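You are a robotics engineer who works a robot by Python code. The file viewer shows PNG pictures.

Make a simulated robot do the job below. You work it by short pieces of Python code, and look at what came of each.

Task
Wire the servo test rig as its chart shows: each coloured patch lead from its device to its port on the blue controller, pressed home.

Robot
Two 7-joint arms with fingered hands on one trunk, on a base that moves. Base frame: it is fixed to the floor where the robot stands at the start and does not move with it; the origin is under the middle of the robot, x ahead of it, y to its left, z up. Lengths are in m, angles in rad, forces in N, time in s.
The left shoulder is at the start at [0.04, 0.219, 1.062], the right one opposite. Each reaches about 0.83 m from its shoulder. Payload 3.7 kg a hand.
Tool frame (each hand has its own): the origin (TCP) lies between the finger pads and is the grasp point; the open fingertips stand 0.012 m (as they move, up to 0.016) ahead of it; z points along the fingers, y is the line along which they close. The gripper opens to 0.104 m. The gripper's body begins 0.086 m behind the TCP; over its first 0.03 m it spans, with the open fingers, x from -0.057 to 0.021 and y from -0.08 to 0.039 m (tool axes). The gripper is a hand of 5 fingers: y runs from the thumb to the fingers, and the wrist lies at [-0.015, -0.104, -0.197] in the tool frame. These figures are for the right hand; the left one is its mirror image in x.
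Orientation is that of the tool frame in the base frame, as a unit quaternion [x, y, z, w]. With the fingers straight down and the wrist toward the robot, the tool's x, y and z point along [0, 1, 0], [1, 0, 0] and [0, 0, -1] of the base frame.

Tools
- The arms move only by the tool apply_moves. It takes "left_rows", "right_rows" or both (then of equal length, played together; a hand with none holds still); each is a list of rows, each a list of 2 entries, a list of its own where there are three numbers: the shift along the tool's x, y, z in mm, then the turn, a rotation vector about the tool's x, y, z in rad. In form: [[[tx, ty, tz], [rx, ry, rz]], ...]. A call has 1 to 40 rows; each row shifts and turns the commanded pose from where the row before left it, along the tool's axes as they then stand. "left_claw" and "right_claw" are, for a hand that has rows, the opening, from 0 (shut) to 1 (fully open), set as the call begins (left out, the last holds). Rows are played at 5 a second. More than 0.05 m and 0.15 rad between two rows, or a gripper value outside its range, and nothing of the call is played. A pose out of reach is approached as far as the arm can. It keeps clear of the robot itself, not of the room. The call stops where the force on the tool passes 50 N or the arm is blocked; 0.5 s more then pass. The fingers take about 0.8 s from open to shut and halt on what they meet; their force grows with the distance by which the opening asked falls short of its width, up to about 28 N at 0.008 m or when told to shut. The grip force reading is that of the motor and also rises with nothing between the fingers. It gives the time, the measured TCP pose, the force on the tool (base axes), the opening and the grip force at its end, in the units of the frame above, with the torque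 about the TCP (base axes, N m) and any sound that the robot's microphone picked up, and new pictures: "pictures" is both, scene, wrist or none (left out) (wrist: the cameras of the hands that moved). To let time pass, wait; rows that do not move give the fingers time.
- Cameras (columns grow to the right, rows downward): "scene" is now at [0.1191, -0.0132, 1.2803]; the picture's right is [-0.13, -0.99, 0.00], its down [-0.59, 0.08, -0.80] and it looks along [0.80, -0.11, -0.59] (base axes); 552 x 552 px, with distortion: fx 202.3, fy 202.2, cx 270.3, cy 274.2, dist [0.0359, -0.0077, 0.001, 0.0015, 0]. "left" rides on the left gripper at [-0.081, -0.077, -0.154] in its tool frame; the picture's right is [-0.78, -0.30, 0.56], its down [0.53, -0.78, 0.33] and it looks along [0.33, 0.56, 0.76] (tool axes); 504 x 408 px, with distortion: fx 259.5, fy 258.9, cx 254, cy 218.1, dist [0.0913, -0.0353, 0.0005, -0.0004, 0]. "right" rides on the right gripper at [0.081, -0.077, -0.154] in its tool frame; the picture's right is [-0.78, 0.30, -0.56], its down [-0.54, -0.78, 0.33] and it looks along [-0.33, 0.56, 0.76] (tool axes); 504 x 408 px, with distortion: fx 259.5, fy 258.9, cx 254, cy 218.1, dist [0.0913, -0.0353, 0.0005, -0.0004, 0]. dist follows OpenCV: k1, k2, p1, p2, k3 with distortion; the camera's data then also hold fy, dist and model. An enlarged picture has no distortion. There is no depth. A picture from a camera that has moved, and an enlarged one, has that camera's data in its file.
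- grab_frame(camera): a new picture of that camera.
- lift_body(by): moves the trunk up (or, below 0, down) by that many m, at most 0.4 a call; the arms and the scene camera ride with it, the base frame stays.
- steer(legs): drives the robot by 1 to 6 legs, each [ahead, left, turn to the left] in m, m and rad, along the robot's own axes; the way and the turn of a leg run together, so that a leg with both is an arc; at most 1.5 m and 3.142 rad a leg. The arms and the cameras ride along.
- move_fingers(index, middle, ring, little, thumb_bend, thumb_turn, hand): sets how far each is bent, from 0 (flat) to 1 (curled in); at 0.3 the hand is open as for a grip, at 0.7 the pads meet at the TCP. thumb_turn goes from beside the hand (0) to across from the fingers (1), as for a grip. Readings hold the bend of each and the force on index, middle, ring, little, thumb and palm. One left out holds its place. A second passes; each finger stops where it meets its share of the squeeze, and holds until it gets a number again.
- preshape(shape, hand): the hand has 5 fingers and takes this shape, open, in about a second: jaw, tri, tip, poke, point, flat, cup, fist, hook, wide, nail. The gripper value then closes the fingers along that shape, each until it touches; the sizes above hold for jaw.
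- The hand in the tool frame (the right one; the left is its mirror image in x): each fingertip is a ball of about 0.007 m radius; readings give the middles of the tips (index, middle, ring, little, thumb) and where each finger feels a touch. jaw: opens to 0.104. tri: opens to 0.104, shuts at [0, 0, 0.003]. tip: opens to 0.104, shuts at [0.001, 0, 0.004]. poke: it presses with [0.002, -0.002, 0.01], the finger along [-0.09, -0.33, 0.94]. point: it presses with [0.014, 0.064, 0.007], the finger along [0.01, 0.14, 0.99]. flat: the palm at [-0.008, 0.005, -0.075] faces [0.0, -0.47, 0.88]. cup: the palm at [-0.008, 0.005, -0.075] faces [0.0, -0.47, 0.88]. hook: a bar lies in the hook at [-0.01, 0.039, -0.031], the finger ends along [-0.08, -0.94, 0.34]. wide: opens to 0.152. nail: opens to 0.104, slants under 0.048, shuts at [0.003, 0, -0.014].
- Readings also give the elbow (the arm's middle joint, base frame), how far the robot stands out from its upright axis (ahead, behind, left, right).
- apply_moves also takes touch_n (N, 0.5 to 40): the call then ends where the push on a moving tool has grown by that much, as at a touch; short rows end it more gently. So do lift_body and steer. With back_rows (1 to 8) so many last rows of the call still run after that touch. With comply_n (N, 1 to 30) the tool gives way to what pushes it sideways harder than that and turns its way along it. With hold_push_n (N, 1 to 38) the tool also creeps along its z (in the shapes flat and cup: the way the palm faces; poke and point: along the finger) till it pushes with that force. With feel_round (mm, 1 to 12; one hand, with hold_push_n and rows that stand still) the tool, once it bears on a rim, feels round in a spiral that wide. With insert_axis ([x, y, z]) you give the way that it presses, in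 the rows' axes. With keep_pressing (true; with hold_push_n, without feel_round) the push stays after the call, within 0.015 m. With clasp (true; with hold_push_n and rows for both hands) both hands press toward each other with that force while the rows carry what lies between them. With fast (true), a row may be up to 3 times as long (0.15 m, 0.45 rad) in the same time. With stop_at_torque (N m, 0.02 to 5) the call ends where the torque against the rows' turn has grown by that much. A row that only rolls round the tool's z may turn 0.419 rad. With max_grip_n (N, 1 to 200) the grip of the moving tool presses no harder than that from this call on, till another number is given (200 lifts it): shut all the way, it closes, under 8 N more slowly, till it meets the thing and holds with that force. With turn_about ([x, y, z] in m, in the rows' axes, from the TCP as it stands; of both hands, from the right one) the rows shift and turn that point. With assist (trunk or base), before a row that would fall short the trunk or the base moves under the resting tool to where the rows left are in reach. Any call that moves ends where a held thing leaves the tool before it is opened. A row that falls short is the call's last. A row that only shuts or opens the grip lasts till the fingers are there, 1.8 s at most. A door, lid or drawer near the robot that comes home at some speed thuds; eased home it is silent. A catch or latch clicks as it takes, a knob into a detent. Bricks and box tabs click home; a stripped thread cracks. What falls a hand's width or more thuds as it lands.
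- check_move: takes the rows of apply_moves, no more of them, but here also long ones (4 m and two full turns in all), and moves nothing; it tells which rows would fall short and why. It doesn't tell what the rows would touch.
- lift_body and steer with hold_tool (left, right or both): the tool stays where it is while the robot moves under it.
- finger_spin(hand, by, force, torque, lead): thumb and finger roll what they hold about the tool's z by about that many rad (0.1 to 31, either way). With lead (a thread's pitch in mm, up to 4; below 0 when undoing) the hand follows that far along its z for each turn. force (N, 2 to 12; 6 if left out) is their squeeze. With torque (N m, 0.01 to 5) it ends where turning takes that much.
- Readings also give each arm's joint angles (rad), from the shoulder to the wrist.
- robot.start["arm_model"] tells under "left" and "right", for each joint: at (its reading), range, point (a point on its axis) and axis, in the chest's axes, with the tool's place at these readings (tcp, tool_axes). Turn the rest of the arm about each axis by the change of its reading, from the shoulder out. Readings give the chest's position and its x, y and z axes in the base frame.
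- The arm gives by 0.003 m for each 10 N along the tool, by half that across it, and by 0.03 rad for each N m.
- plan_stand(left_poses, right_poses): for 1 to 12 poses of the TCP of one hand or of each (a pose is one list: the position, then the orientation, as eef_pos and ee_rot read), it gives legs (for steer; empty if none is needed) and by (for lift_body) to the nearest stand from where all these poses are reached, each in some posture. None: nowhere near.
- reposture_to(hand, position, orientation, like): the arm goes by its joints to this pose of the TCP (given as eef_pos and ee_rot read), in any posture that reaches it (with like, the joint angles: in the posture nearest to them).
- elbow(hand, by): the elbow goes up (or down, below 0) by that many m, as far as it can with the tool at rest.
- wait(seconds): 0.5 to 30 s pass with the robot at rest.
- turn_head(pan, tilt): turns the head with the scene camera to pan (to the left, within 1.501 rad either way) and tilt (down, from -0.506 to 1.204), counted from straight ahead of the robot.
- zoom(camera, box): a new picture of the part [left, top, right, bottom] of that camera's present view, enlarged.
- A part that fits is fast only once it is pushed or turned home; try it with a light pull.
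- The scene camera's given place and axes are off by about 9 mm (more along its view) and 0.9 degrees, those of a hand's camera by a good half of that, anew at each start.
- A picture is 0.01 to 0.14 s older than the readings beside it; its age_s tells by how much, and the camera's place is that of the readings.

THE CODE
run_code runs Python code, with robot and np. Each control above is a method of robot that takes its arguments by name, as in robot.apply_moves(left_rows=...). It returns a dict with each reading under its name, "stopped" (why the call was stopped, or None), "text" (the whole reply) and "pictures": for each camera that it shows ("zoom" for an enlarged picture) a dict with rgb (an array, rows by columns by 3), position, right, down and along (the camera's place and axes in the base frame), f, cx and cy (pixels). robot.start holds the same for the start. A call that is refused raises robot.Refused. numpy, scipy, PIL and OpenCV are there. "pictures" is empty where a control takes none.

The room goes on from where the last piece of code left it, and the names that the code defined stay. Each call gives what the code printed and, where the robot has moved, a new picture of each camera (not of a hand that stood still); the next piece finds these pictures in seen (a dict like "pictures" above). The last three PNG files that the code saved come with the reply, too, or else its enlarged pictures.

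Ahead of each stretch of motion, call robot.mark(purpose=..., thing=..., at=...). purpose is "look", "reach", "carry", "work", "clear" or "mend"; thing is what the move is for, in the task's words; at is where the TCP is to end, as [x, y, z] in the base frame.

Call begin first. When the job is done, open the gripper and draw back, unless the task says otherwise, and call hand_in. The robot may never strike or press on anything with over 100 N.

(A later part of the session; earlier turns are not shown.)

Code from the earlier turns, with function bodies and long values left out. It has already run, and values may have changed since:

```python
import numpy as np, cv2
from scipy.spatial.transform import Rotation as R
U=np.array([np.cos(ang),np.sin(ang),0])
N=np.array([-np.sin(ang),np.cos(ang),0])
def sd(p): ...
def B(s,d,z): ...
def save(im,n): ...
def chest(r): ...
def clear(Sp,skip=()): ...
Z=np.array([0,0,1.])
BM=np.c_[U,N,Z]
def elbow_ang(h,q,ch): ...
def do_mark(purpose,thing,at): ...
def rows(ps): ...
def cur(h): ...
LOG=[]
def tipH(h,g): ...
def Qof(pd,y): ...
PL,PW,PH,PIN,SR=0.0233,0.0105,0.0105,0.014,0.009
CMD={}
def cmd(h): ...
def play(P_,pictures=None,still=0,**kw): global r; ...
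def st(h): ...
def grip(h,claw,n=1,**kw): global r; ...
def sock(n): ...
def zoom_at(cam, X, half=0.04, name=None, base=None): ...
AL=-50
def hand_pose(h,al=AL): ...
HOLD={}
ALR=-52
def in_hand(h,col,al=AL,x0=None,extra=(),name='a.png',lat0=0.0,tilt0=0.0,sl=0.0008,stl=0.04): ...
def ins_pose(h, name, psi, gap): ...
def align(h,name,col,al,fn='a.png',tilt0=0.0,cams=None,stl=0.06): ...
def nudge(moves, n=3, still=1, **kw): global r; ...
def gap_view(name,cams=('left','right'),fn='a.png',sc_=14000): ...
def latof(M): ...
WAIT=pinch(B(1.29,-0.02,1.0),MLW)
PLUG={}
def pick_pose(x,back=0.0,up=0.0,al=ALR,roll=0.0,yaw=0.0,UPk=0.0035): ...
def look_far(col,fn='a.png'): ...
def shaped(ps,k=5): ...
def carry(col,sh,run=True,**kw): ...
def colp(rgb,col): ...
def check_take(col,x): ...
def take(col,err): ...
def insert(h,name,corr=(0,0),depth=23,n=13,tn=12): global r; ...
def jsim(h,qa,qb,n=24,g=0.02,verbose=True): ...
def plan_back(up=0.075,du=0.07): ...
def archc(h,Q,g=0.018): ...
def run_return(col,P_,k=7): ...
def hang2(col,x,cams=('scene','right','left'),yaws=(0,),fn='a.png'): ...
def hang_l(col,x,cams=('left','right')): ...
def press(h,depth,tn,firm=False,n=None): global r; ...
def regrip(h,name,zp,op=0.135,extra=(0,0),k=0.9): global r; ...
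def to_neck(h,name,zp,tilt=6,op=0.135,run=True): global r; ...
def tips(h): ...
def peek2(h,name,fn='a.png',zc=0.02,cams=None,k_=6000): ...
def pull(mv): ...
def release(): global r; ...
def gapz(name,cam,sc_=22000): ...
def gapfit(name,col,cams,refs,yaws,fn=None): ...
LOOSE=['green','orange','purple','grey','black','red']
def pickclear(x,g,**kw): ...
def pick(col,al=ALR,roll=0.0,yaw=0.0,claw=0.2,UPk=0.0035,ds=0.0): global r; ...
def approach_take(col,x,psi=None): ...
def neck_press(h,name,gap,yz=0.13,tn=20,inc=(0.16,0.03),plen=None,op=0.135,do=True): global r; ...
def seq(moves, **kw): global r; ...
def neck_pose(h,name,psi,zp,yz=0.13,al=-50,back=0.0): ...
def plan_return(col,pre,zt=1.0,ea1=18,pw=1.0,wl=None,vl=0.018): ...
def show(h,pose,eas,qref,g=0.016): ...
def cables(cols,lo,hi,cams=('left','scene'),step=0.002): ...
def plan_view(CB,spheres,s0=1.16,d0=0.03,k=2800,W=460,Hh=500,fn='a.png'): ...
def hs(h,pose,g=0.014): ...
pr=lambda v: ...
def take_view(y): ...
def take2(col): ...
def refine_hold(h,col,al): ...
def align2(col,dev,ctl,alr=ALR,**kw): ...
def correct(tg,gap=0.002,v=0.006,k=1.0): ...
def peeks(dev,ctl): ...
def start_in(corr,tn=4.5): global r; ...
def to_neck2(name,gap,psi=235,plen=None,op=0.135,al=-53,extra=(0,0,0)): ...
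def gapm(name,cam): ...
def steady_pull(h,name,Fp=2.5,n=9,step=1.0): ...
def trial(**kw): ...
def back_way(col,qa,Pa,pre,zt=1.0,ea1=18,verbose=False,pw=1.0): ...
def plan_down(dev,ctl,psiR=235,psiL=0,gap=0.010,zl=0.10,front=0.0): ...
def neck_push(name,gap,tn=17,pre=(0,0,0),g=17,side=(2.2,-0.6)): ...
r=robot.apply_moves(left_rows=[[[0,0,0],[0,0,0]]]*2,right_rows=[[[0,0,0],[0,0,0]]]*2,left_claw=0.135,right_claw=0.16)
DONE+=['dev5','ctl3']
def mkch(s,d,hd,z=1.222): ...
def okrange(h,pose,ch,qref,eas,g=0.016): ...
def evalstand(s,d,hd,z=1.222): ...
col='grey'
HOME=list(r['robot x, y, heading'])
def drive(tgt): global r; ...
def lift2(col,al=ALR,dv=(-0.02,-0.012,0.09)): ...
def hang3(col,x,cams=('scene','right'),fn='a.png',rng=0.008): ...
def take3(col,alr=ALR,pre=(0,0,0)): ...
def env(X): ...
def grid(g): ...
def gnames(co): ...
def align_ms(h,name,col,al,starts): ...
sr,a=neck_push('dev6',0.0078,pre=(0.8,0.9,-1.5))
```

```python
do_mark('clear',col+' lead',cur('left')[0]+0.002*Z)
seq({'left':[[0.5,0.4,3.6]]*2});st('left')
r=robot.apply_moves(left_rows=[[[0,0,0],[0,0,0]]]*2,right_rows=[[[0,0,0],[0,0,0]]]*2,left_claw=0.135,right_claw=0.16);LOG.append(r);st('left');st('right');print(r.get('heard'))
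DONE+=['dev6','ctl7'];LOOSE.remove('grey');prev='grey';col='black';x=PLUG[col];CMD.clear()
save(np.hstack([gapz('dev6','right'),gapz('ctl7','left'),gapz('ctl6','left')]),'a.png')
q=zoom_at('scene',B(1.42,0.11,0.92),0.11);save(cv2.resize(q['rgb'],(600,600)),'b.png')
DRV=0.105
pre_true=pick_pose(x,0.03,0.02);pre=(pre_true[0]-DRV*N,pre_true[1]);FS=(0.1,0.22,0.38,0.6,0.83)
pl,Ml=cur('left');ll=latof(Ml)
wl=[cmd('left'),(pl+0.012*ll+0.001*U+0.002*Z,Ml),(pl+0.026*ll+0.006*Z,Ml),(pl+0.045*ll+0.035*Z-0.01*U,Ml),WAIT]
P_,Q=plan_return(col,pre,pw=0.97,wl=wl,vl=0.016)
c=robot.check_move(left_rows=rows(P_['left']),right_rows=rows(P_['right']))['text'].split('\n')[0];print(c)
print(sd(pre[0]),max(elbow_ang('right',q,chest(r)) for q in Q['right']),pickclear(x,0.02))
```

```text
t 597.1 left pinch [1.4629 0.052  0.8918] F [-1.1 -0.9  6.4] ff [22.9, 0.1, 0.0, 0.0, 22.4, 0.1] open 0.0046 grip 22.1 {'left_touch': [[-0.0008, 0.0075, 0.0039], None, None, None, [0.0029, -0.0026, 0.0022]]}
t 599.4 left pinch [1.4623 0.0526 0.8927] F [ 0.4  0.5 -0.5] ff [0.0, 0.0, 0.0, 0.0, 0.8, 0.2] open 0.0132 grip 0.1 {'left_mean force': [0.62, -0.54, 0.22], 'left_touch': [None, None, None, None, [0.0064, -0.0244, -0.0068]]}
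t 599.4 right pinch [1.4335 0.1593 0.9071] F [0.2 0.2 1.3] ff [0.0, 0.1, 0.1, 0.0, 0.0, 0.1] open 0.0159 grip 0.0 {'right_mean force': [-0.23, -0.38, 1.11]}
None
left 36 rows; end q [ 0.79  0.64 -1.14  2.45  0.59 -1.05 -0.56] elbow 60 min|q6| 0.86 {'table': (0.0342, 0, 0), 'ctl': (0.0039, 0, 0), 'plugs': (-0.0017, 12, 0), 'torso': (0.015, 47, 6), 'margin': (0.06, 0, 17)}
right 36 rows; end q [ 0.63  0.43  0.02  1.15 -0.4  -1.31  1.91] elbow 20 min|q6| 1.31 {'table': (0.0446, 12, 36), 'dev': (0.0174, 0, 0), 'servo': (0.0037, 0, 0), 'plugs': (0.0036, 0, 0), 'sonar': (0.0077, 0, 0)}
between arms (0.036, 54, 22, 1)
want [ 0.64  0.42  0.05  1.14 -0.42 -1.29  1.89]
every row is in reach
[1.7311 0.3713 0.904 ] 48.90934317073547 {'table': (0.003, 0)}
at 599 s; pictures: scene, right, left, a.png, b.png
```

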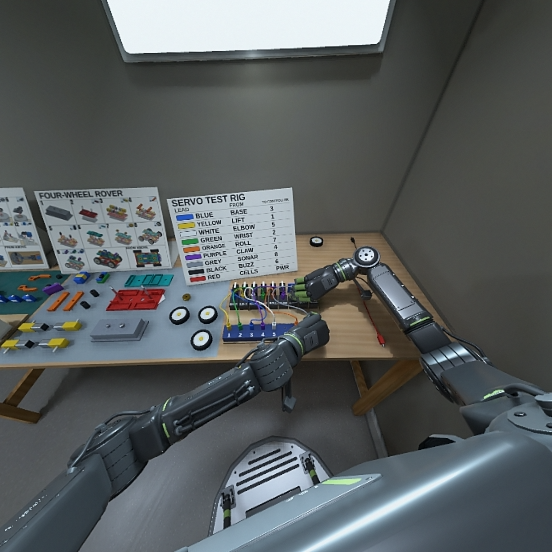

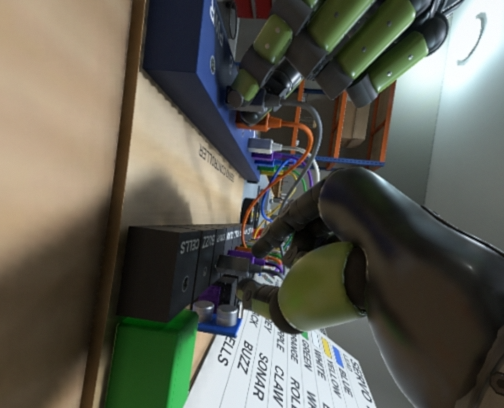

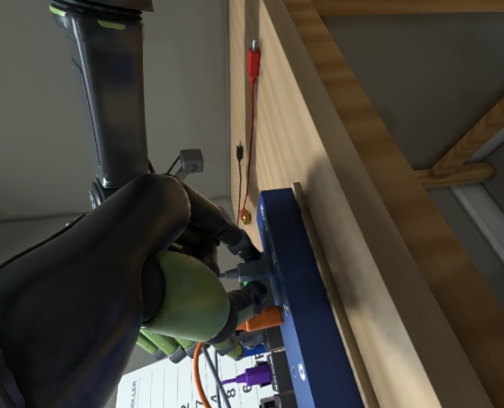

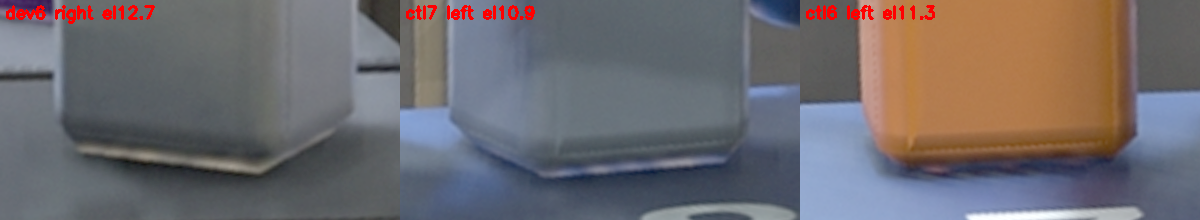

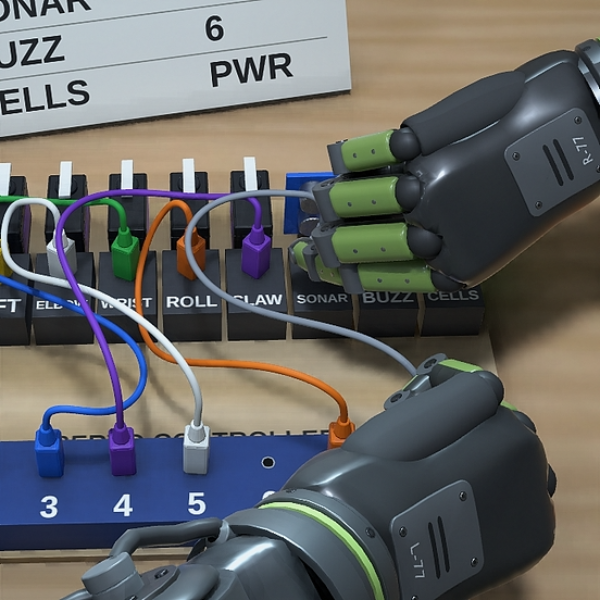

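```python
CMD['left']=(pl-0.003*Z,Ml)
wl=[cmd('left'),(pl+0.012*ll+0.001*U+0.002*Z,Ml),(pl+0.026*ll+0.008*Z,Ml),(pl+0.036*ll+0.04*Z-0.02*U,Ml),WAIT]
P_,Q=plan_return(col,pre,pw=0.97,wl=wl,vl=0.016)
c=robot.check_move(left_rows=rows(P_['left']),right_rows=rows(P_['right']))['text'].split('\n')[0];print(c)
if c.startswith('every'):
    run_return(col,P_,k=6);print(r.get('heard'));st('left')
    if not r['stopped']:
        q=zoom_at('scene',B(1.37,0.11,0.9),0.13);save(cv2.resize(q['rgb'],(600,600)),'b.png')
        do_mark('reach',col+' lead',cur('right')[0]+DRV*N)
        drive(np.r_[np.array(HOME[:2])+DRV*N[:2],HOME[2]])
        look_far(col)
```

```text
left 36 rows; end q [ 0.81  0.65 -1.15  2.46  0.59 -1.05 -0.54] elbow 61 min|q6| 0.86 {'table': (0.0342, 0, 0), 'ctl': (0.0039, 0, 0), 'plugs': (-0.0017, 12, 0), 'torso': (0.017, 56, 0), 'margin': (0.06, 0, 17), 'err': (-0.003, 0, 0)}
right 36 rows; end q [ 0.63  0.43  0.02  1.15 -0.4  -1.31  1.91] elbow 20 min|q6| 1.31 {'table': (0.0446, 12, 36), 'dev': (0.0174, 0, 0), 'servo': (0.0037, 0, 0), 'plugs': (0.0036, 0, 0), 'sonar': (0.0077, 0, 0)}
between arms (0.036, 54, 22, 1)
want [ 0.64  0.42  0.05  1.14 -0.42 -1.29  1.89]
every row is in reach
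right off by [0.0008 0.0001 0.0036] 0.008
[-0.7  0.6 -0.4] [-0.6  0.6  0.2] None
left off by [-0.0014  0.003   0.0008] 0.005
t 607.6 right pinch [1.7309 0.3743 0.9004] F [ 0.2 -0.1  1.2] ff [0.0, 0.1, 0.1, 0.0, 0.1, 0.0] open 0.0188 grip 0.1 {}
[ 0.635  0.41   0.058  1.14  -0.431 -1.29   1.894] elbow 18 [ 1.639  -0.0539  0.9939]
None
t 607.6 left pinch [ 1.2885 -0.017   1.0008] F [-0.1  0.8  0.1] ff [0.1, 0.0, 0.0, 0.0, 0.0, 0.0] open 0.0158 grip 0.1 {}
leg [ 0.0999 -0.0282  0.006 ]
None None [1.1546, -0.7504, 1.194] off [-0.0051 -0.0017  0.002 ]
t 609.5 right pinch [1.7254 0.479  0.9007] F [-0.5 -0.7  0. ] ff [0.1, 0.1, 0.0, 0.1, 0.0, 0.0] open 0.0188 grip 0.0 {}
t 609.5 left pinch [1.2858 0.0838 0.9996] F [ 0.5 -0.3  0.9] ff [0.1, 0.0, 0.1, 0.0, 0.0, 0.0] open 0.0158 grip 0.0 {}
black was [ 1.7313  0.5001 89.5699] now [ 1.733   0.5012 90.7161] 30
at 609 s; pictures: scene, right, left, b.png, a.png
```

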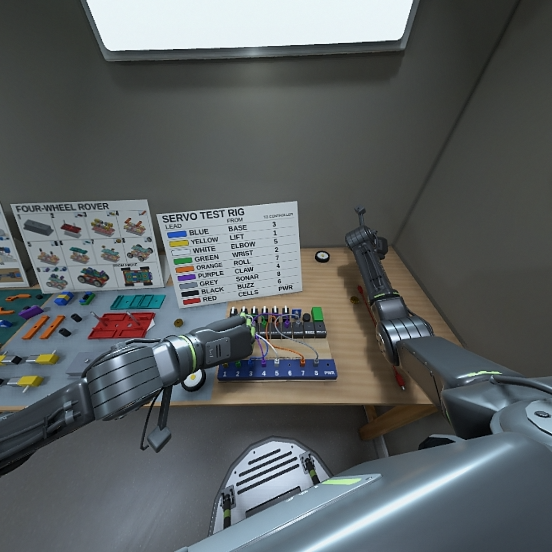

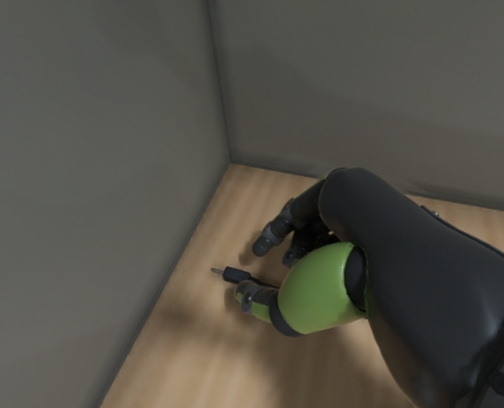

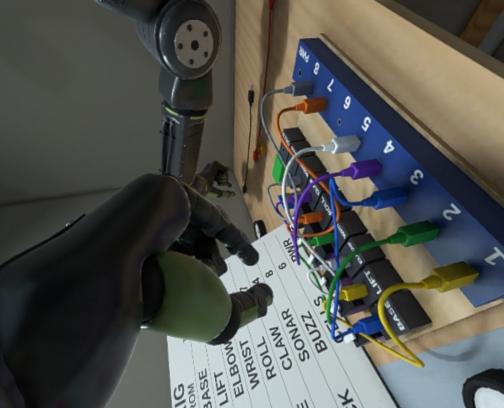

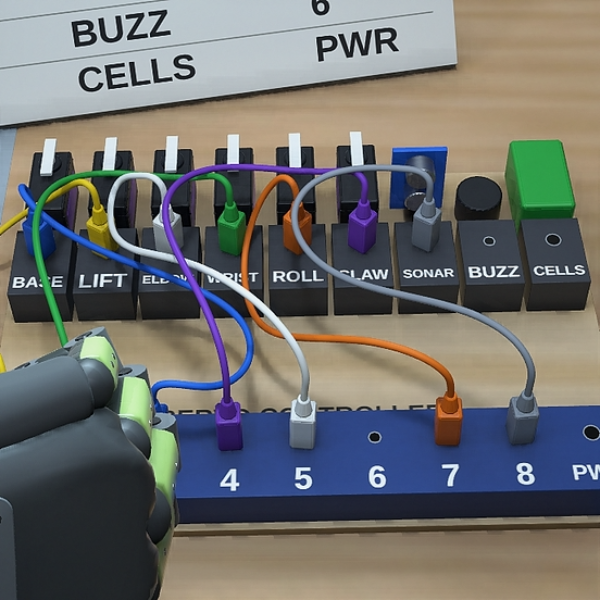

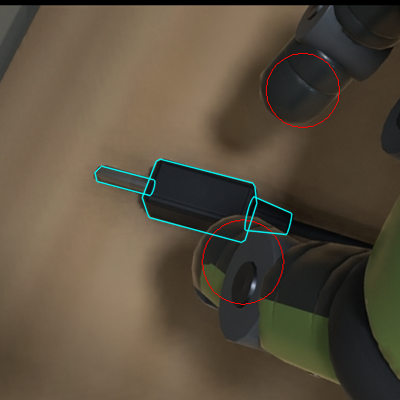

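```python
x=PLUG[col];H=tipH('right',0.02);p,M=pick_pose(x);print(clear(np.c_[H[:,:3]@M.T+p,H[:,3]]))
do_mark('reach',col+' lead',p)
ok=pick(col,claw=0.18)
if ok and 0.002<r['right_opening']<0.012:
    lift2(col,dv=(0.0,-0.02,0.10))
    if min(r['right_finger forces'][0],r['right_finger forces'][4])>5:
        do_mark('carry',col+' lead',cur('right')[0]-DRV*N)
        drive(np.array(HOME))
        P0=sd(cur('right')[0]+cur('right')[1]@[0,0,0.003]);PLUG[col]=np.array([P0[0],P0[1]+0.0,91.0])
        P_=carry(col,sh=1.43,run=False)
        print([np.round(sd(p),3).tolist() for p,M in P_['right'][::4]])
```

```text
{'table': (0.001, 0)}
STOPPED stopped in row 6 (right hand): the force on the tool changed by as much as was asked; the 
t 612.8 right pinch [1.7334 0.4985 0.8598] F [-0.3  0.5  2. ] ff [0.0, 0.0, 0.0, 0.1, 2.1, 0.0] open 0.0177 grip 0.0 {'right_touch': [None, None, None, None, [-0.0046, -0.0188, 0.0124]]}
t 614.6 right pinch [1.7335 0.4985 0.8594] F [ 0.3 -0.3  0.2] ff [11.0, 0.0, 0.0, 0.0, 12.0, 0.0] open 0.0057 grip 10.8 {'right_mean force': [-0.03, 0.18, 1.77], 'right_touch': [[0.0008, 0.0047, 0.0036], None, None, None, [0.0007, -0.0076, 0.0038]]}
t 616.5 right pinch [1.7329 0.4787 0.9591] F [-0.2  1.2  0.1] ff [10.3, 0.1, 0.0, 0.0, 10.3, 0.1] open 0.0057 grip 11.0 {'right_touch': [[0.001, 0.0042, 0.0039], None, None, None, [0.0013, -0.0075, 0.0034]]}
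in hand right mm [ 3.1 -0.6  3. ] deg [ 0.4  1.  -1.4] score 22 tip [1.7313 0.5073 0.9565]
expected [ 2.7872 -0.4629  3.1625]
leg [-0.0969  0.0263 -0.002 ]
None None [1.0955, -0.8288, 1.195] off [0.0012 0.0021 0.003 ]
t 618.4 right pinch [1.7383 0.376  0.9601] F [-0.8  0.2 -0.2] ff [10.0, 0.0, 0.0, 0.0, 10.0, 0.0] open 0.0067 grip 10.9 {'right_touch': [[0.0011, 0.0041, 0.0041], None, None, None, [0.001, -0.0077, 0.0034]]}
t 618.4 left pinch [ 1.2911 -0.0167  0.9988] F [0.5 0.  0.6] ff [0.0, 0.0, 0.1, 0.1, 0.1, 0.0] open 0.0158 grip 0.1 {}
right 38 rows; end q [ 1.11  0.7  -0.14  2.    1.66 -1.83 -1.73] elbow 28 min|q6| 1.39 {'margin': (0.17, 0, 38)}
every row is in reach 38
[[1.738, 0.374, 0.962], [1.732, 0.341, 1.015], [1.709, 0.299, 1.116], [1.666, 0.268, 1.163], [1.609, 0.255, 1.187], [1.552, 0.246, 1.204], [1.513, 0.227, 1.221], [1.484, 0.198, 1.234], [1.456, 0.163, 1.242], [1.435, 0.129, 1.246]]
at 618 s; pictures: scene, right, left, a.png
```

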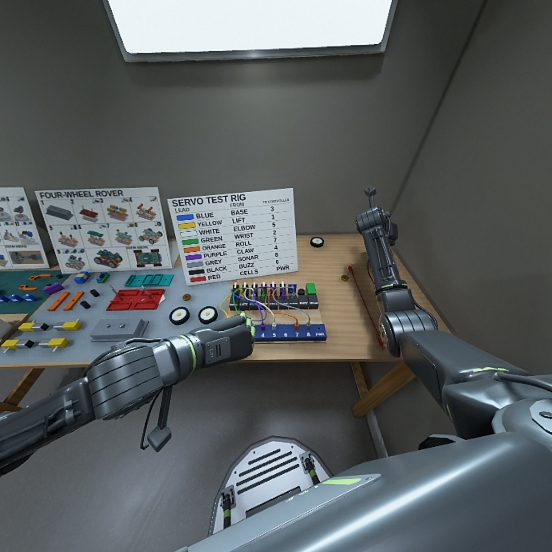

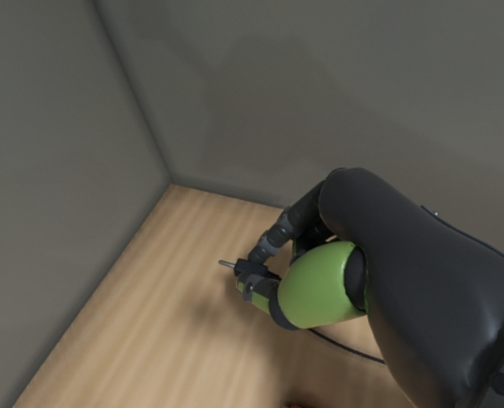

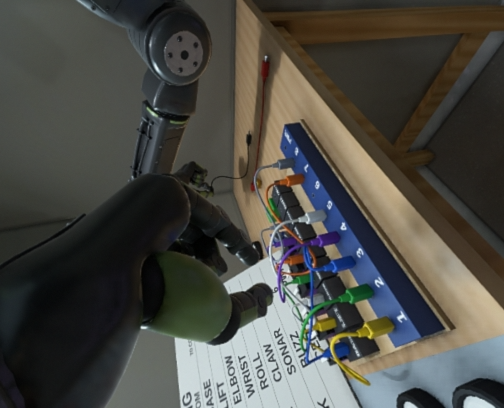

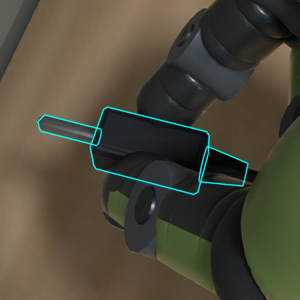

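```python
P_=carry(col,sh=1.43,run=True);print(r.get('heard'))
for i in range(5): robot.grab_frame(camera='scene')
xb2=hang3(col,np.r_[1.404,0.138,1.02,0.03,0,-15],rng=0.005)
```

```text
right 38 rows; end q [ 1.11  0.7  -0.14  2.    1.66 -1.83 -1.73] elbow 28 min|q6| 1.39 {'margin': (0.17, 0, 38)}
every row is in reach 38
t 626.5 right pinch [1.4301 0.1262 1.2438] F [ 0.4 -1.3 -0.6] ff [10.4, 0.0, 0.0, 0.0, 10.2, 0.0] open 0.0063 grip 10.6 {'right_touch': [[0.0008, 0.0043, 0.0042], None, None, None, [0.0023, -0.0067, 0.0029]]}
[1.131, 0.806, -0.237, 2.004, 1.721, -1.717, -1.744] [1.7269 0.0013 1.1428]
None
hang [  1.4036   0.137    1.0244   0.0407   0.0013 -16.7686] sc 72
at 629 s; pictures: scene, right, a.png
```

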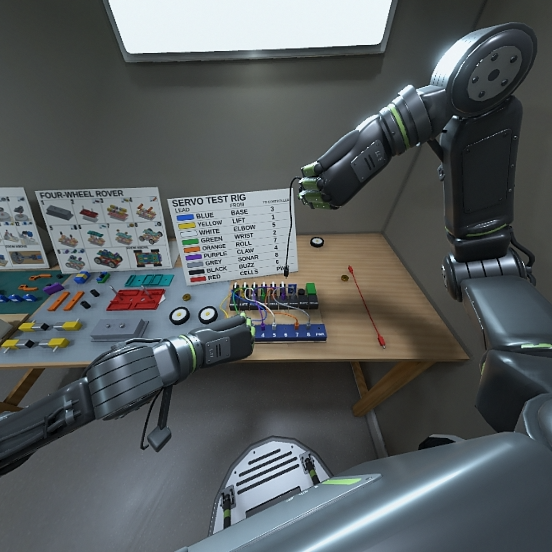

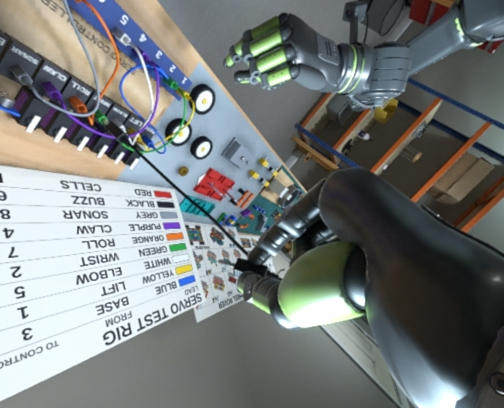

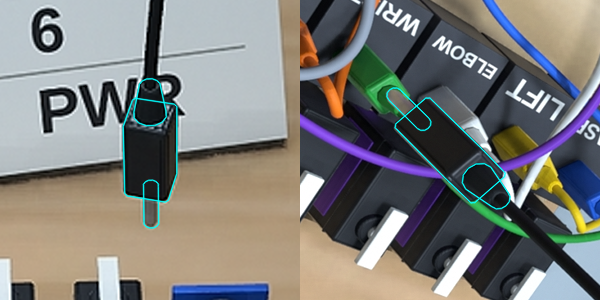

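```python
xb3=hang2(col,xb2,cams=('scene','right'))
if np.linalg.norm(xb3[:3]-xb2[:3])<0.004:
    xb,err=approach_take(col,(xb3+xb2)/2+[0,-0.002,0.002,0,0,0],psi=-15)
    take_view(xb)
```

```text
hang [  1.4037   0.137    1.0245   0.0304   0.0068 -17.6899] sc 74
left 11 rows; end q [ 1.13  0.22 -1.21  1.71  1.14 -0.8  -1.07] elbow 62 min|q6| 0.80 {'margin': (0.06, 0, 0)}
every row is in reach
plug [  1.4023   0.1351   1.0246   0.0276   0.0067 -17.543 ] sc 75 err [ 0.2  0.4 -2.5]
from the tips' middle: along y 0.7, ahead 0.4, up -2.3
at 632 s; pictures: scene, left, a.png
```

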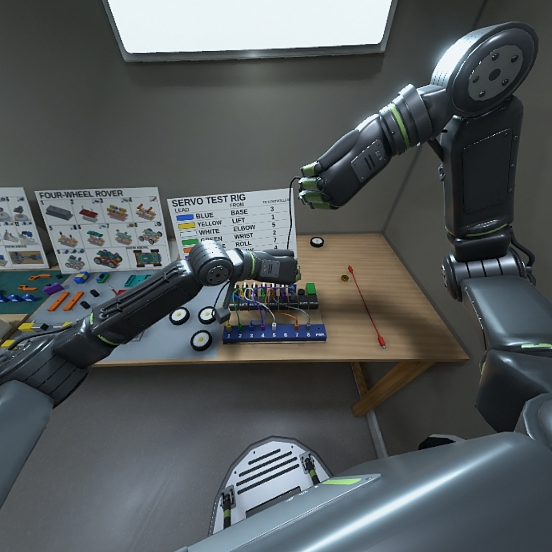

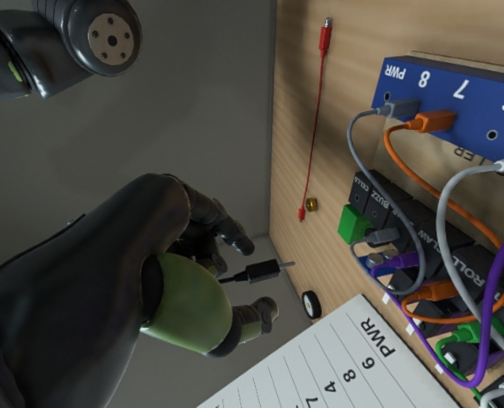

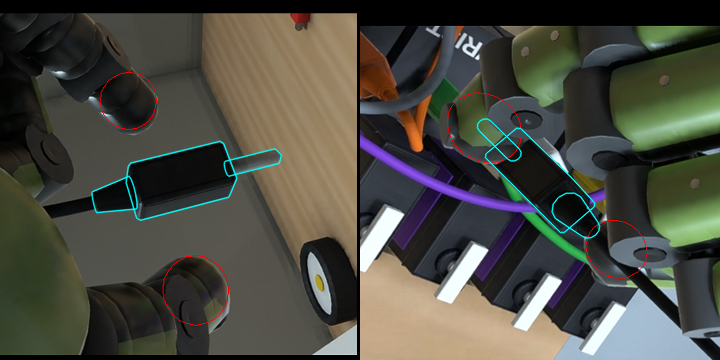

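```python
def take3(col,alr=ALR,pre=(0,0,0)):
    seq({'left':[pre]+[[0,0,0]]*5},left_claw=0.0,max_grip_n=7);ff=r['left_finger forces'];st('left')
    if min(ff[0],ff[4])<0.8: return False
    grip('left',0.0,n=2,max_grip_n=22);st('left');tips('left');ff=r['left_finger forces']
    if min(ff[0],ff[4])<10: return False
    HOLD['left']=in_hand('left',col,AL,name=None,x0=np.array([0.005,-0.001,0.0005,0,0,-0.08]))
    save(np.hstack([refine_hold('left',col,AL),refine_hold('right',col,alr)]),'b.png');return True
if take3(col,pre=(0.3,0.6,-0.5)):
    for pl in(0,5):
        P_=plan_down('dev7','ctl5',psiR=235,psiL=pl,gap=0.007)
        p,M=ins_pose('left','ctl5',pl,-0.015);H=tipH('left',0.005);print(pl,clear(np.c_[H[:,:3]@M.T+p,H[:,3]]))
    p,M=ins_pose('right','dev7',235,-0.009);H=tipH('right',0.008);print(clear(np.c_[H[:,:3]@M.T+p,H[:,3]]))
```

```text
t 635.0 left pinch [1.4026 0.1352 1.0291] F [ 0.   0.  -0.1] ff [6.3, 0.0, 0.0, 0.1, 6.4, 0.0] open 0.0081 grip 7.1 {'left_mean force': [0.0, -0.18, -0.07], 'left_touch': [[-0.001, 0.0027, 0.004], None, None, None, [0.0006, -0.0082, 0.0025]]}
t 635.9 left pinch [1.4026 0.1352 1.0292] F [-0.1  0.  -0.7] ff [19.9, 0.0, 0.0, 0.1, 20.0, 0.0] open 0.0064 grip 21.7 {'left_mean force': [-0.15, -0.03, 0.06], 'left_touch': [[-0.0008, 0.0024, 0.0031], None, None, None, [0.0001, -0.0068, 0.0024]]}
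idx [1.4093 0.1332 1.0281] thumb [1.3913 0.1381 1.0301] torque [-0.   -0.01  0.02]
in hand left mm [ 4.6 -1.1  0.6] deg [ 5.7  0.7 -4.1] score 29 tip [1.4008 0.1359 0.9989]
refined left [ 4.3 -1.7  1.8] [ 5.5  0.1 -4.6] 80
refined right [ 4.6 -0.9  3.8] [ 7.   5.8 -3. ] 59
left 17 rows; end q [ 0.71  0.25 -1.33  1.99  0.2  -0.91 -0.4 ] elbow 49 min|q6| 0.79 {'plugs': (0.0082, 2, 17), 'ctl': (0.0291, 0, 17)}
right 17 rows; end q [ 0.36  0.68 -0.1   1.43  1.84 -1.62 -2.56] elbow 42 min|q6| 1.62 {'margin': (0.29, 0, 0), 'err': (-0.0023, 0, 0), 'servo': (0.0173, 0, 17), 'plugs': (0.0218, 12, 17), 'sonar': (0.0332, 0, 17), 'dev': (0.0302, 0, 17)}
span [0.22, 0.2, 0.17, 0.16, 0.16, 0.15, 0.14, 0.13, 0.13] every row is in reach
0 {'table': (0.0378, 0), 'ctl': (0.0075, 0), 'plugs': (0.0034, 3)}
left 17 rows; end q [ 0.7   0.21 -1.35  1.99  0.09 -0.99 -0.29] elbow 48 min|q6| 0.79 {'torso': (0.047, 56, 9), 'plugs': (0.0081, 13, 17), 'ctl': (0.0291, 0, 17)}
right 17 rows; end q [ 0.36  0.68 -0.1   1.43  1.84 -1.62 -2.56] elbow 42 min|q6| 1.62 {'margin': (0.29, 0, 0), 'err': (-0.0023, 0, 0), 'servo': (0.0173, 0, 17), 'plugs': (0.0218, 12, 17), 'sonar': (0.0332, 0, 17), 'dev': (0.0302, 0, 17)}
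span [0.22, 0.2, 0.17, 0.15, 0.16, 0.15, 0.14, 0.13, 0.13] every row is in reach
5 {'table': (0.0378, 0), 'ctl': (0.0075, 0), 'plugs': (0.0022, 15)}
{'table': (0.0395, 47), 'dev': (0.013, 0), 'servo': (0.007, 2), 'plugs': (0.0191, 12), 'sonar': (0.0319, 0)}
at 636 s; pictures: scene, left, b.png
```

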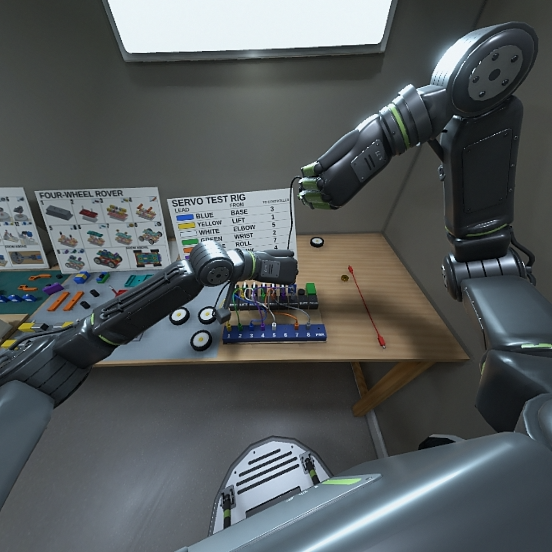

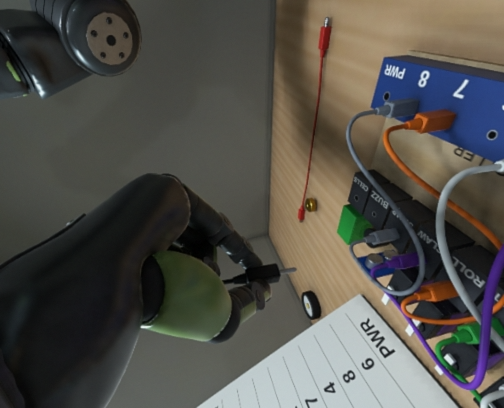

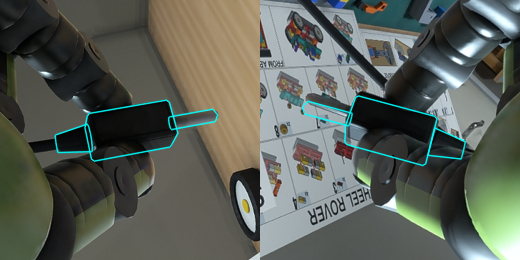

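```python
def unroll(h):
    c,Q=HOLD[h];HOLD[h]=(c,Qof(Q[:,0],np.array([0,1.,0])))
unroll('right');unroll('left')
P_=plan_down('dev7','ctl5',psiR=235,psiL=4,gap=0.007,front=0.006)
p,M=ins_pose('left','ctl5',4,-0.015);H=tipH('left',0.005);print(clear(np.c_[H[:,:3]@M.T+p,H[:,3]]))
do_mark('carry',col+' lead',P_['right'][-1][0]);play(P_,still=1);st('left');st('right');print(r.get('heard'),r['left_joint angles'],r['right_joint angles'],sd(np.array(r['right_elbow'])))
def align3(dev,ctl,alr=ALR):
    a=align_ms('left',ctl,col,AL,[((0,0,b),(0,0,0)) for b in(-3,2)]);b=align_ms('right',dev,col,alr,[((0,a,b),(0,0,0)) for a in(-3,2) for b in(-3,2)]);save(np.vstack([a,b]),'a.png');peeks(dev,ctl)
align3('dev7','ctl5')
```

```text
left 19 rows; end q [ 0.71  0.26 -1.33  1.99  0.24 -0.88 -0.43] elbow 50 min|q6| 0.79 {'plugs': (0.0078, 2, 19), 'ctl': (0.0291, 0, 19)}
right 19 rows; end q [ 0.26  0.67 -0.03  1.54  1.81 -1.51 -2.47] elbow 41 min|q6| 1.51 {'margin': (0.29, 0, 0), 'err': (-0.0023, 0, 0), 'plugs': (0.0204, 12, 19), 'servo': (0.0178, 0, 19), 'sonar': (0.0343, 0, 19), 'dev': (0.0302, 0, 19)}
span [0.22, 0.2, 0.17, 0.16, 0.16, 0.16, 0.15, 0.14, 0.13, 0.13] every row is in reach
{'table': (0.0378, 0), 'ctl': (0.0075, 0), 'plugs': (0.0028, 3)}
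left off by [ 0.0016  0.0014 -0.0008] 0.002
right off by [-0.0012  0.0015  0.0007] 0.004
t 640.6 left pinch [1.4028 0.0559 0.9165] F [-0.5 -0.9  0.6] ff [19.8, 0.1, 0.0, 0.1, 19.8, 0.1] open 0.0064 grip 22.3 {'left_touch': [[-0.0011, 0.003, 0.003], None, None, None, [0.0003, -0.0071, 0.0021]]}
t 640.6 right pinch [1.4661 0.159  0.9174] F [ 0.3  0.5 -0.2] ff [10.4, 0.1, 0.0, 0.0, 10.3, 0.0] open 0.0059 grip 10.2 {'right_touch': [[0.0014, 0.0039, 0.0044], None, None, None, [0.0015, -0.0071, 0.0034]]}
None [0.709, 0.253, -1.321, 1.977, 0.241, -0.88, -0.44] [0.264, 0.661, -0.021, 1.543, 1.794, -1.508, -2.471] [ 1.7314 -0.1278  0.9831]
left ctl5 [('left', [-0.4, -0.2], 1.31), ('right', [-0.2, -0.1], 0.35)] hand mm [ 3.6 -4.6  1.9] deg [ 7.5 -5.  -6.4] sc 69 | tip-socket mm [-2.1 -1.2  6.9] axis [-0.03  -0.089]
right dev7 [('right', [-0.4, 0.3], 1.17), ('left', [-0.3, -0.1], 1.06)] hand mm [ 4.5 -1.5  3.8] deg [0.2 2.8 2. ] sc 50 | tip-socket mm [-3.2  1.3  7.9] axis [-0.09  -0.033]
at 641 s; pictures: scene, right, left, a.png, b.png
```

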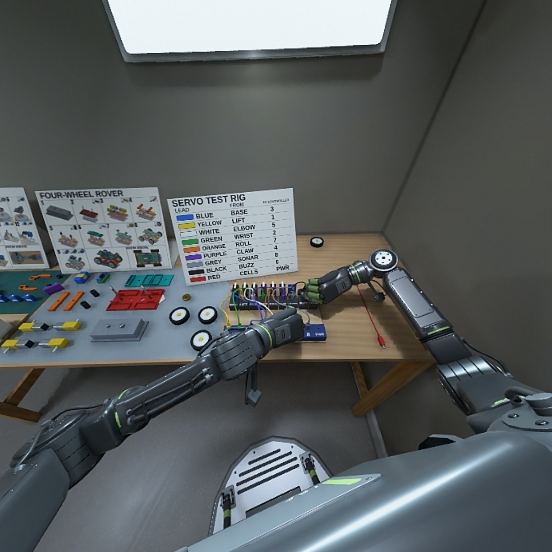

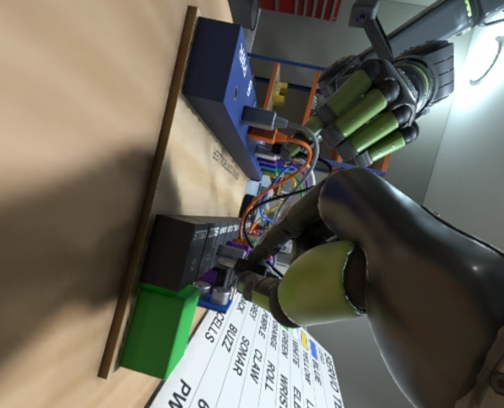

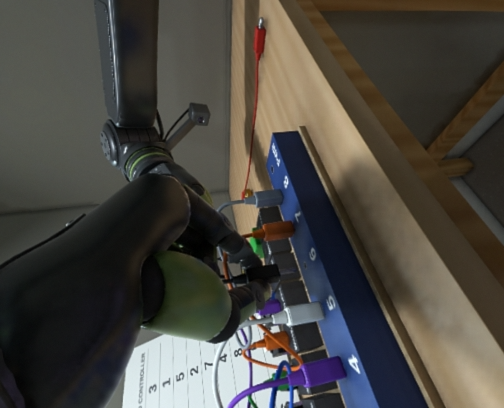

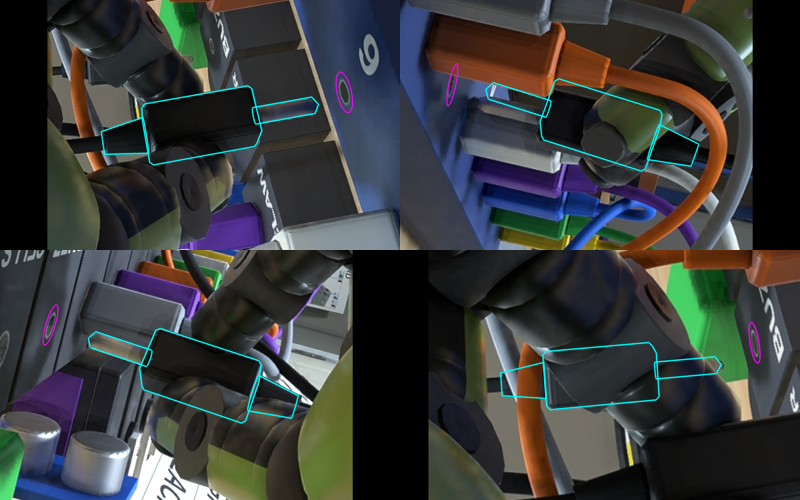

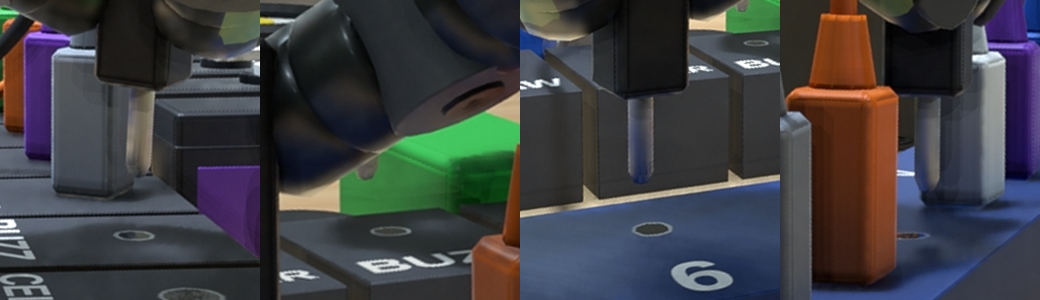

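```python
import inspect
print(HOLD, AL, ALR, PL, PIN)
peeks('dev7','ctl5')
```

```text
{'left': (array([-0.004 , -0.0046,  0.0038]), array([[-0.8096, -0.1666, -0.5628],
       [-0.116 ,  0.9854, -0.1249],
       [ 0.5754, -0.0358, -0.8171]])), 'right': (array([ 0.0012, -0.0015,  0.0088]), array([[ 0.8168, -0.0299, -0.5762],
       [ 0.0349,  0.9994, -0.0024],
       [ 0.5759, -0.0181,  0.8173]]))} -50 -52 0.0233 0.014
at 641 s; pictures: b.png
```

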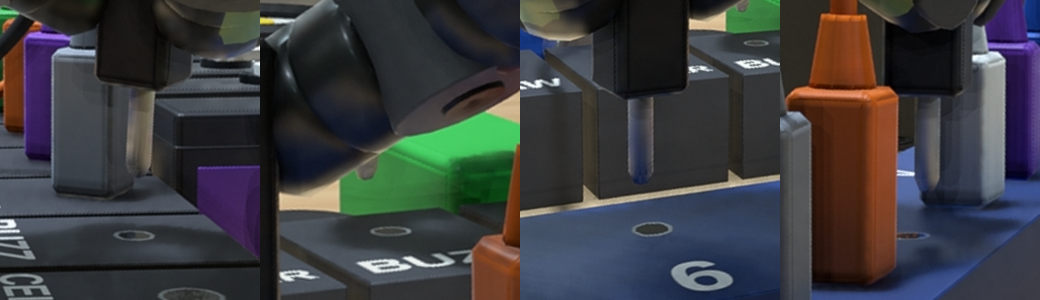

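```python
f_,Q0=hand_pose('left',AL);c,Q=HOLD['left']
print(np.degrees(R.from_matrix(Q0.T@Q).as_rotvec()),Q0.T@(c-[0,0,0.003]))
p,M=cur('left');print('axis now',BM.T@M@Q[:,0], 'nominal',BM.T@M@Q0[:,0])
# set to upright and at the position seen by eye
tip=sock('ctl5')+BM@np.array([-0.001,0.0025,0.0069]);Qw=Qof(-Z,M[:,1]);cw=tip-Qw[:,0]*(PL/2+PIN)
HOLD['left']=(M.T@(cw-p),M.T@Qw)
c,Q=HOLD['left'];print(np.degrees(R.from_matrix(Q0.T@Q).as_rotvec()),Q0.T@(c-[0,0,0.003]))
a=align('left','ctl5',col,AL,None,stl=0.04)
save(a,'a.png')
```

```text
[ 7.479  -5.0089 -6.3599] [ 0.0036 -0.0046  0.0019]
axis now [-0.0296 -0.089  -0.9956] nominal [ 0.0809 -0.0014 -0.9967]
[-0.0165  0.4083 -4.6253] [ 0.0035 -0.0042  0.0005]
left ctl5 [('left', [-0.4, -0.2], 1.32), ('right', [-0.2, -0.1], 0.36)] hand mm [ 4.  -4.   0.6] deg [ 1.3 -0.4 -4.9] sc 72 | tip-socket mm [-0.9  2.2  6.4] axis [-0.004 -0.013]
at 641 s; pictures: a.png
```

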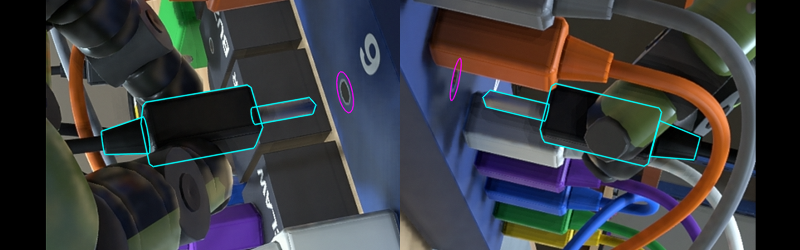

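```python
do_mark('carry',col+' lead',cur('right')[0]+BM@np.array([0.002,-0.001,-0.006]))
correct({'left':('ctl5',4),'right':('dev7',235)},gap=0.002,k=0.7)
st('left');st('right')
a=align('left','ctl5',col,AL,None,stl=0.04);b=align_ms('right','dev7',col,ALR,[((0,a_,b_),(0,0,0)) for a_ in(-2,2) for b_ in(-2,2)]);save(np.vstack([a,b]),'a.png');peeks('dev7','ctl5')
```

```text
left clear at depth {'ctl': (0.0131, 0), 'plugs': (0.0025, 14)}
right clear at depth {'dev': (0.0133, 12), 'servo': (0.0099, 1), 'plugs': (0.0181, 12)}
t 641.5 left pinch [1.4038 0.0535 0.9136] F [-0.2 -0.2  0. ] ff [20.7, 0.1, 0.0, 0.0, 20.9, 0.0] open 0.0065 grip 20.9 {'left_touch': [[-0.0017, 0.0041, 0.0027], None, None, None, [-0.001, -0.0066, 0.0021]]}
t 641.5 right pinch [1.4675 0.1567 0.9121] F [ 0.2  0.3 -0.3] ff [10.4, 0.0, 0.0, 0.0, 10.3, 0.0] open 0.0059 grip 10.6 {'right_touch': [[0.0007, 0.0036, 0.0033], None, None, None, [0.0019, -0.0075, 0.0034]]}
left ctl5 [('left', [-1.6, -0.4], 1.18), ('right', [-0.8, -0.1], 0.37)] hand mm [ 5.4 -3.5  0.5] deg [-6.7  1.4 -3.5] sc 60 | tip-socket mm [1.1 0.4 2.1] axis [0.018 0.014]
right dev7 [('right', [-0.7, 0.2], 1.14), ('left', [-1.8, -0.0], 1.0)] hand mm [ 4.1 -1.5  4. ] deg [-0.1  3.1  1.7] sc 52 | tip-socket mm [ 0.2 -0.4  2.9] axis [-0.022 -0.01 ]
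at 642 s; pictures: scene, right, left, a.png, b.png
```

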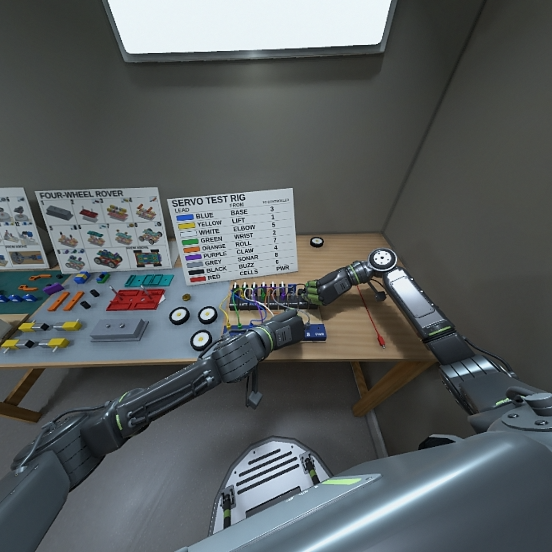

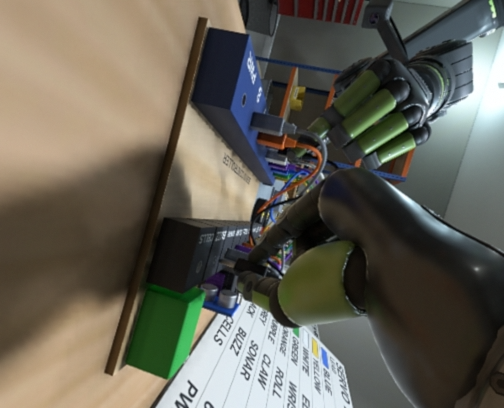

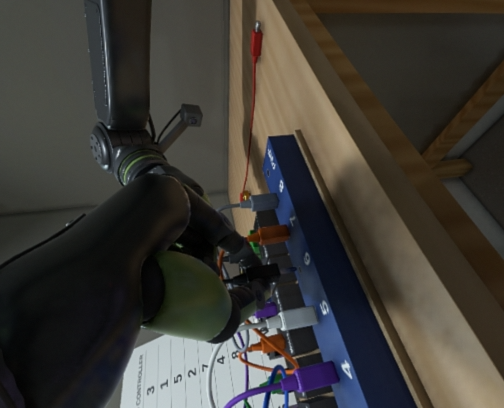

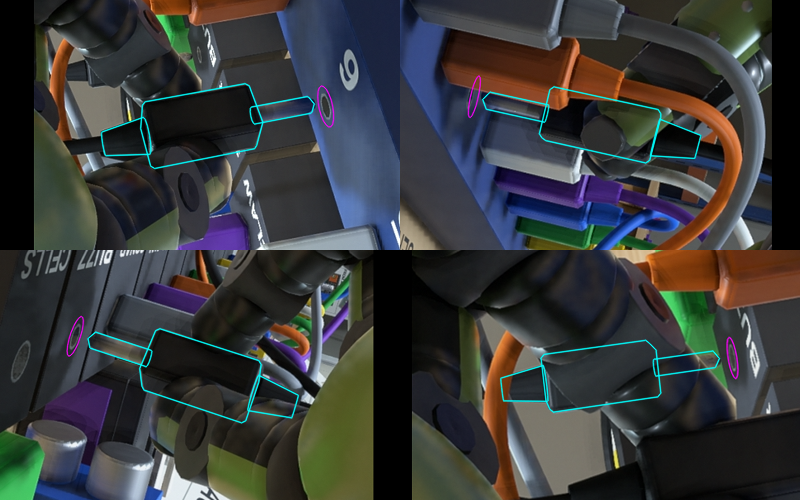

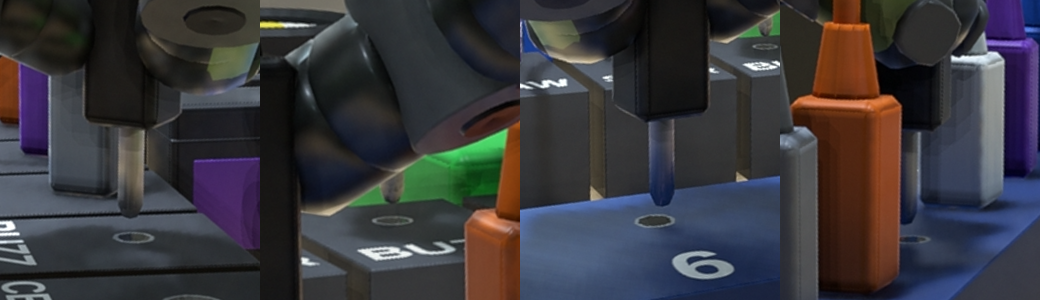

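```python
start_in({'left':(-1.0,0.1,2.1+8.5),'right':(0.0,0.4,2.6+8.5)})
peeks('dev7','ctl5')
```

```text
stopped None None
t 643.0 left pinch [1.402  0.0518 0.9035] F [0.9 0.7 2.1] ff [21.5, 0.1, 0.1, 0.0, 20.5, 0.1] open 0.0065 grip 22.5 {'left_touch': [[-0.0012, 0.0044, 0.0041], None, None, None, [0.0001, -0.0071, 0.0015]]}
idx [1.409  0.0521 0.9027] thumb [1.3903 0.0509 0.9038] torque [ 0.02 -0.01  0.01]
t 643.0 right pinch [1.4698 0.1575 0.9004] F [-0.9 -0.1  1.9] ff [17.0, 0.1, 0.0, 0.0, 16.1, 0.0] open 0.0058 grip 22.8 {'right_touch': [[0.0014, 0.0053, 0.0041], None, None, None, [0.0018, -0.0053, 0.0031]]}
idx [1.4644 0.1499 0.8986] thumb [1.4766 0.1661 0.8992] torque [ 0.01 -0.01  0.02]
at 643 s; pictures: scene, right, left, b.png
```

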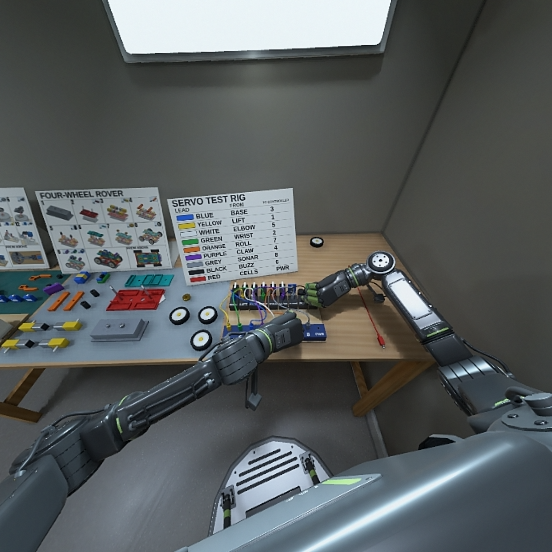

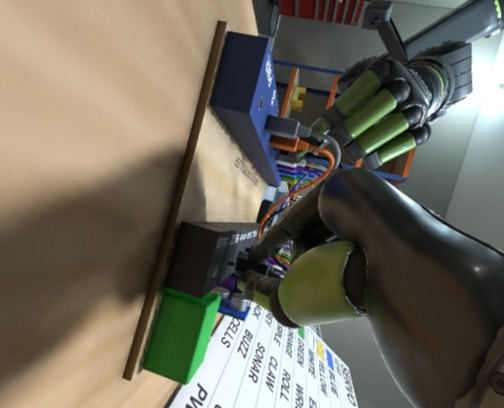

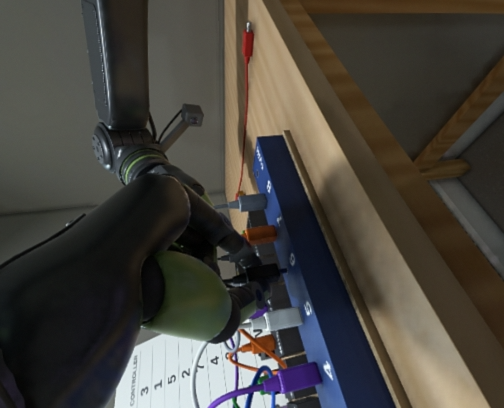

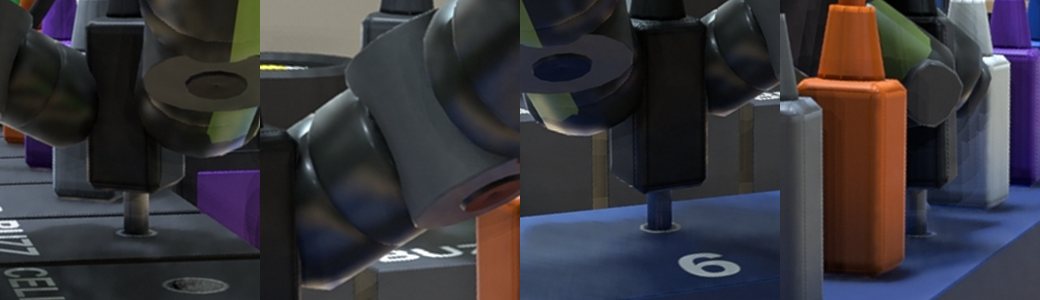

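```python
save(np.hstack([gap_view('dev7',('right',),None),gap_view('ctl5',('left','right'),None)]),'a.png')
a=align('right','dev7',col,ALR,None,cams=('right',));b=align('left','ctl5',col,AL,None,stl=0.04,cams=('left',));save(np.hstack([a,b]),'b.png')
```

```text
right dev7 [('right', [-0.1, 0.8], 0.64)] hand mm [ 3.1 -0.1  3.7] deg [-2.7  4.5 -0.7] sc 48 | tip-socket mm [ 2.9 -0.3 -7.8] axis [0.019 0.011]
left ctl5 [('left', [-1.0, -1.2], 0.59)] hand mm [ 4.7 -3.2  0.3] deg [-5.5  1.7 -4.2] sc 60 | tip-socket mm [-0.6 -0.8 -7.2] axis [0.006 0.02 ]
at 643 s; pictures: a.png, b.png
```

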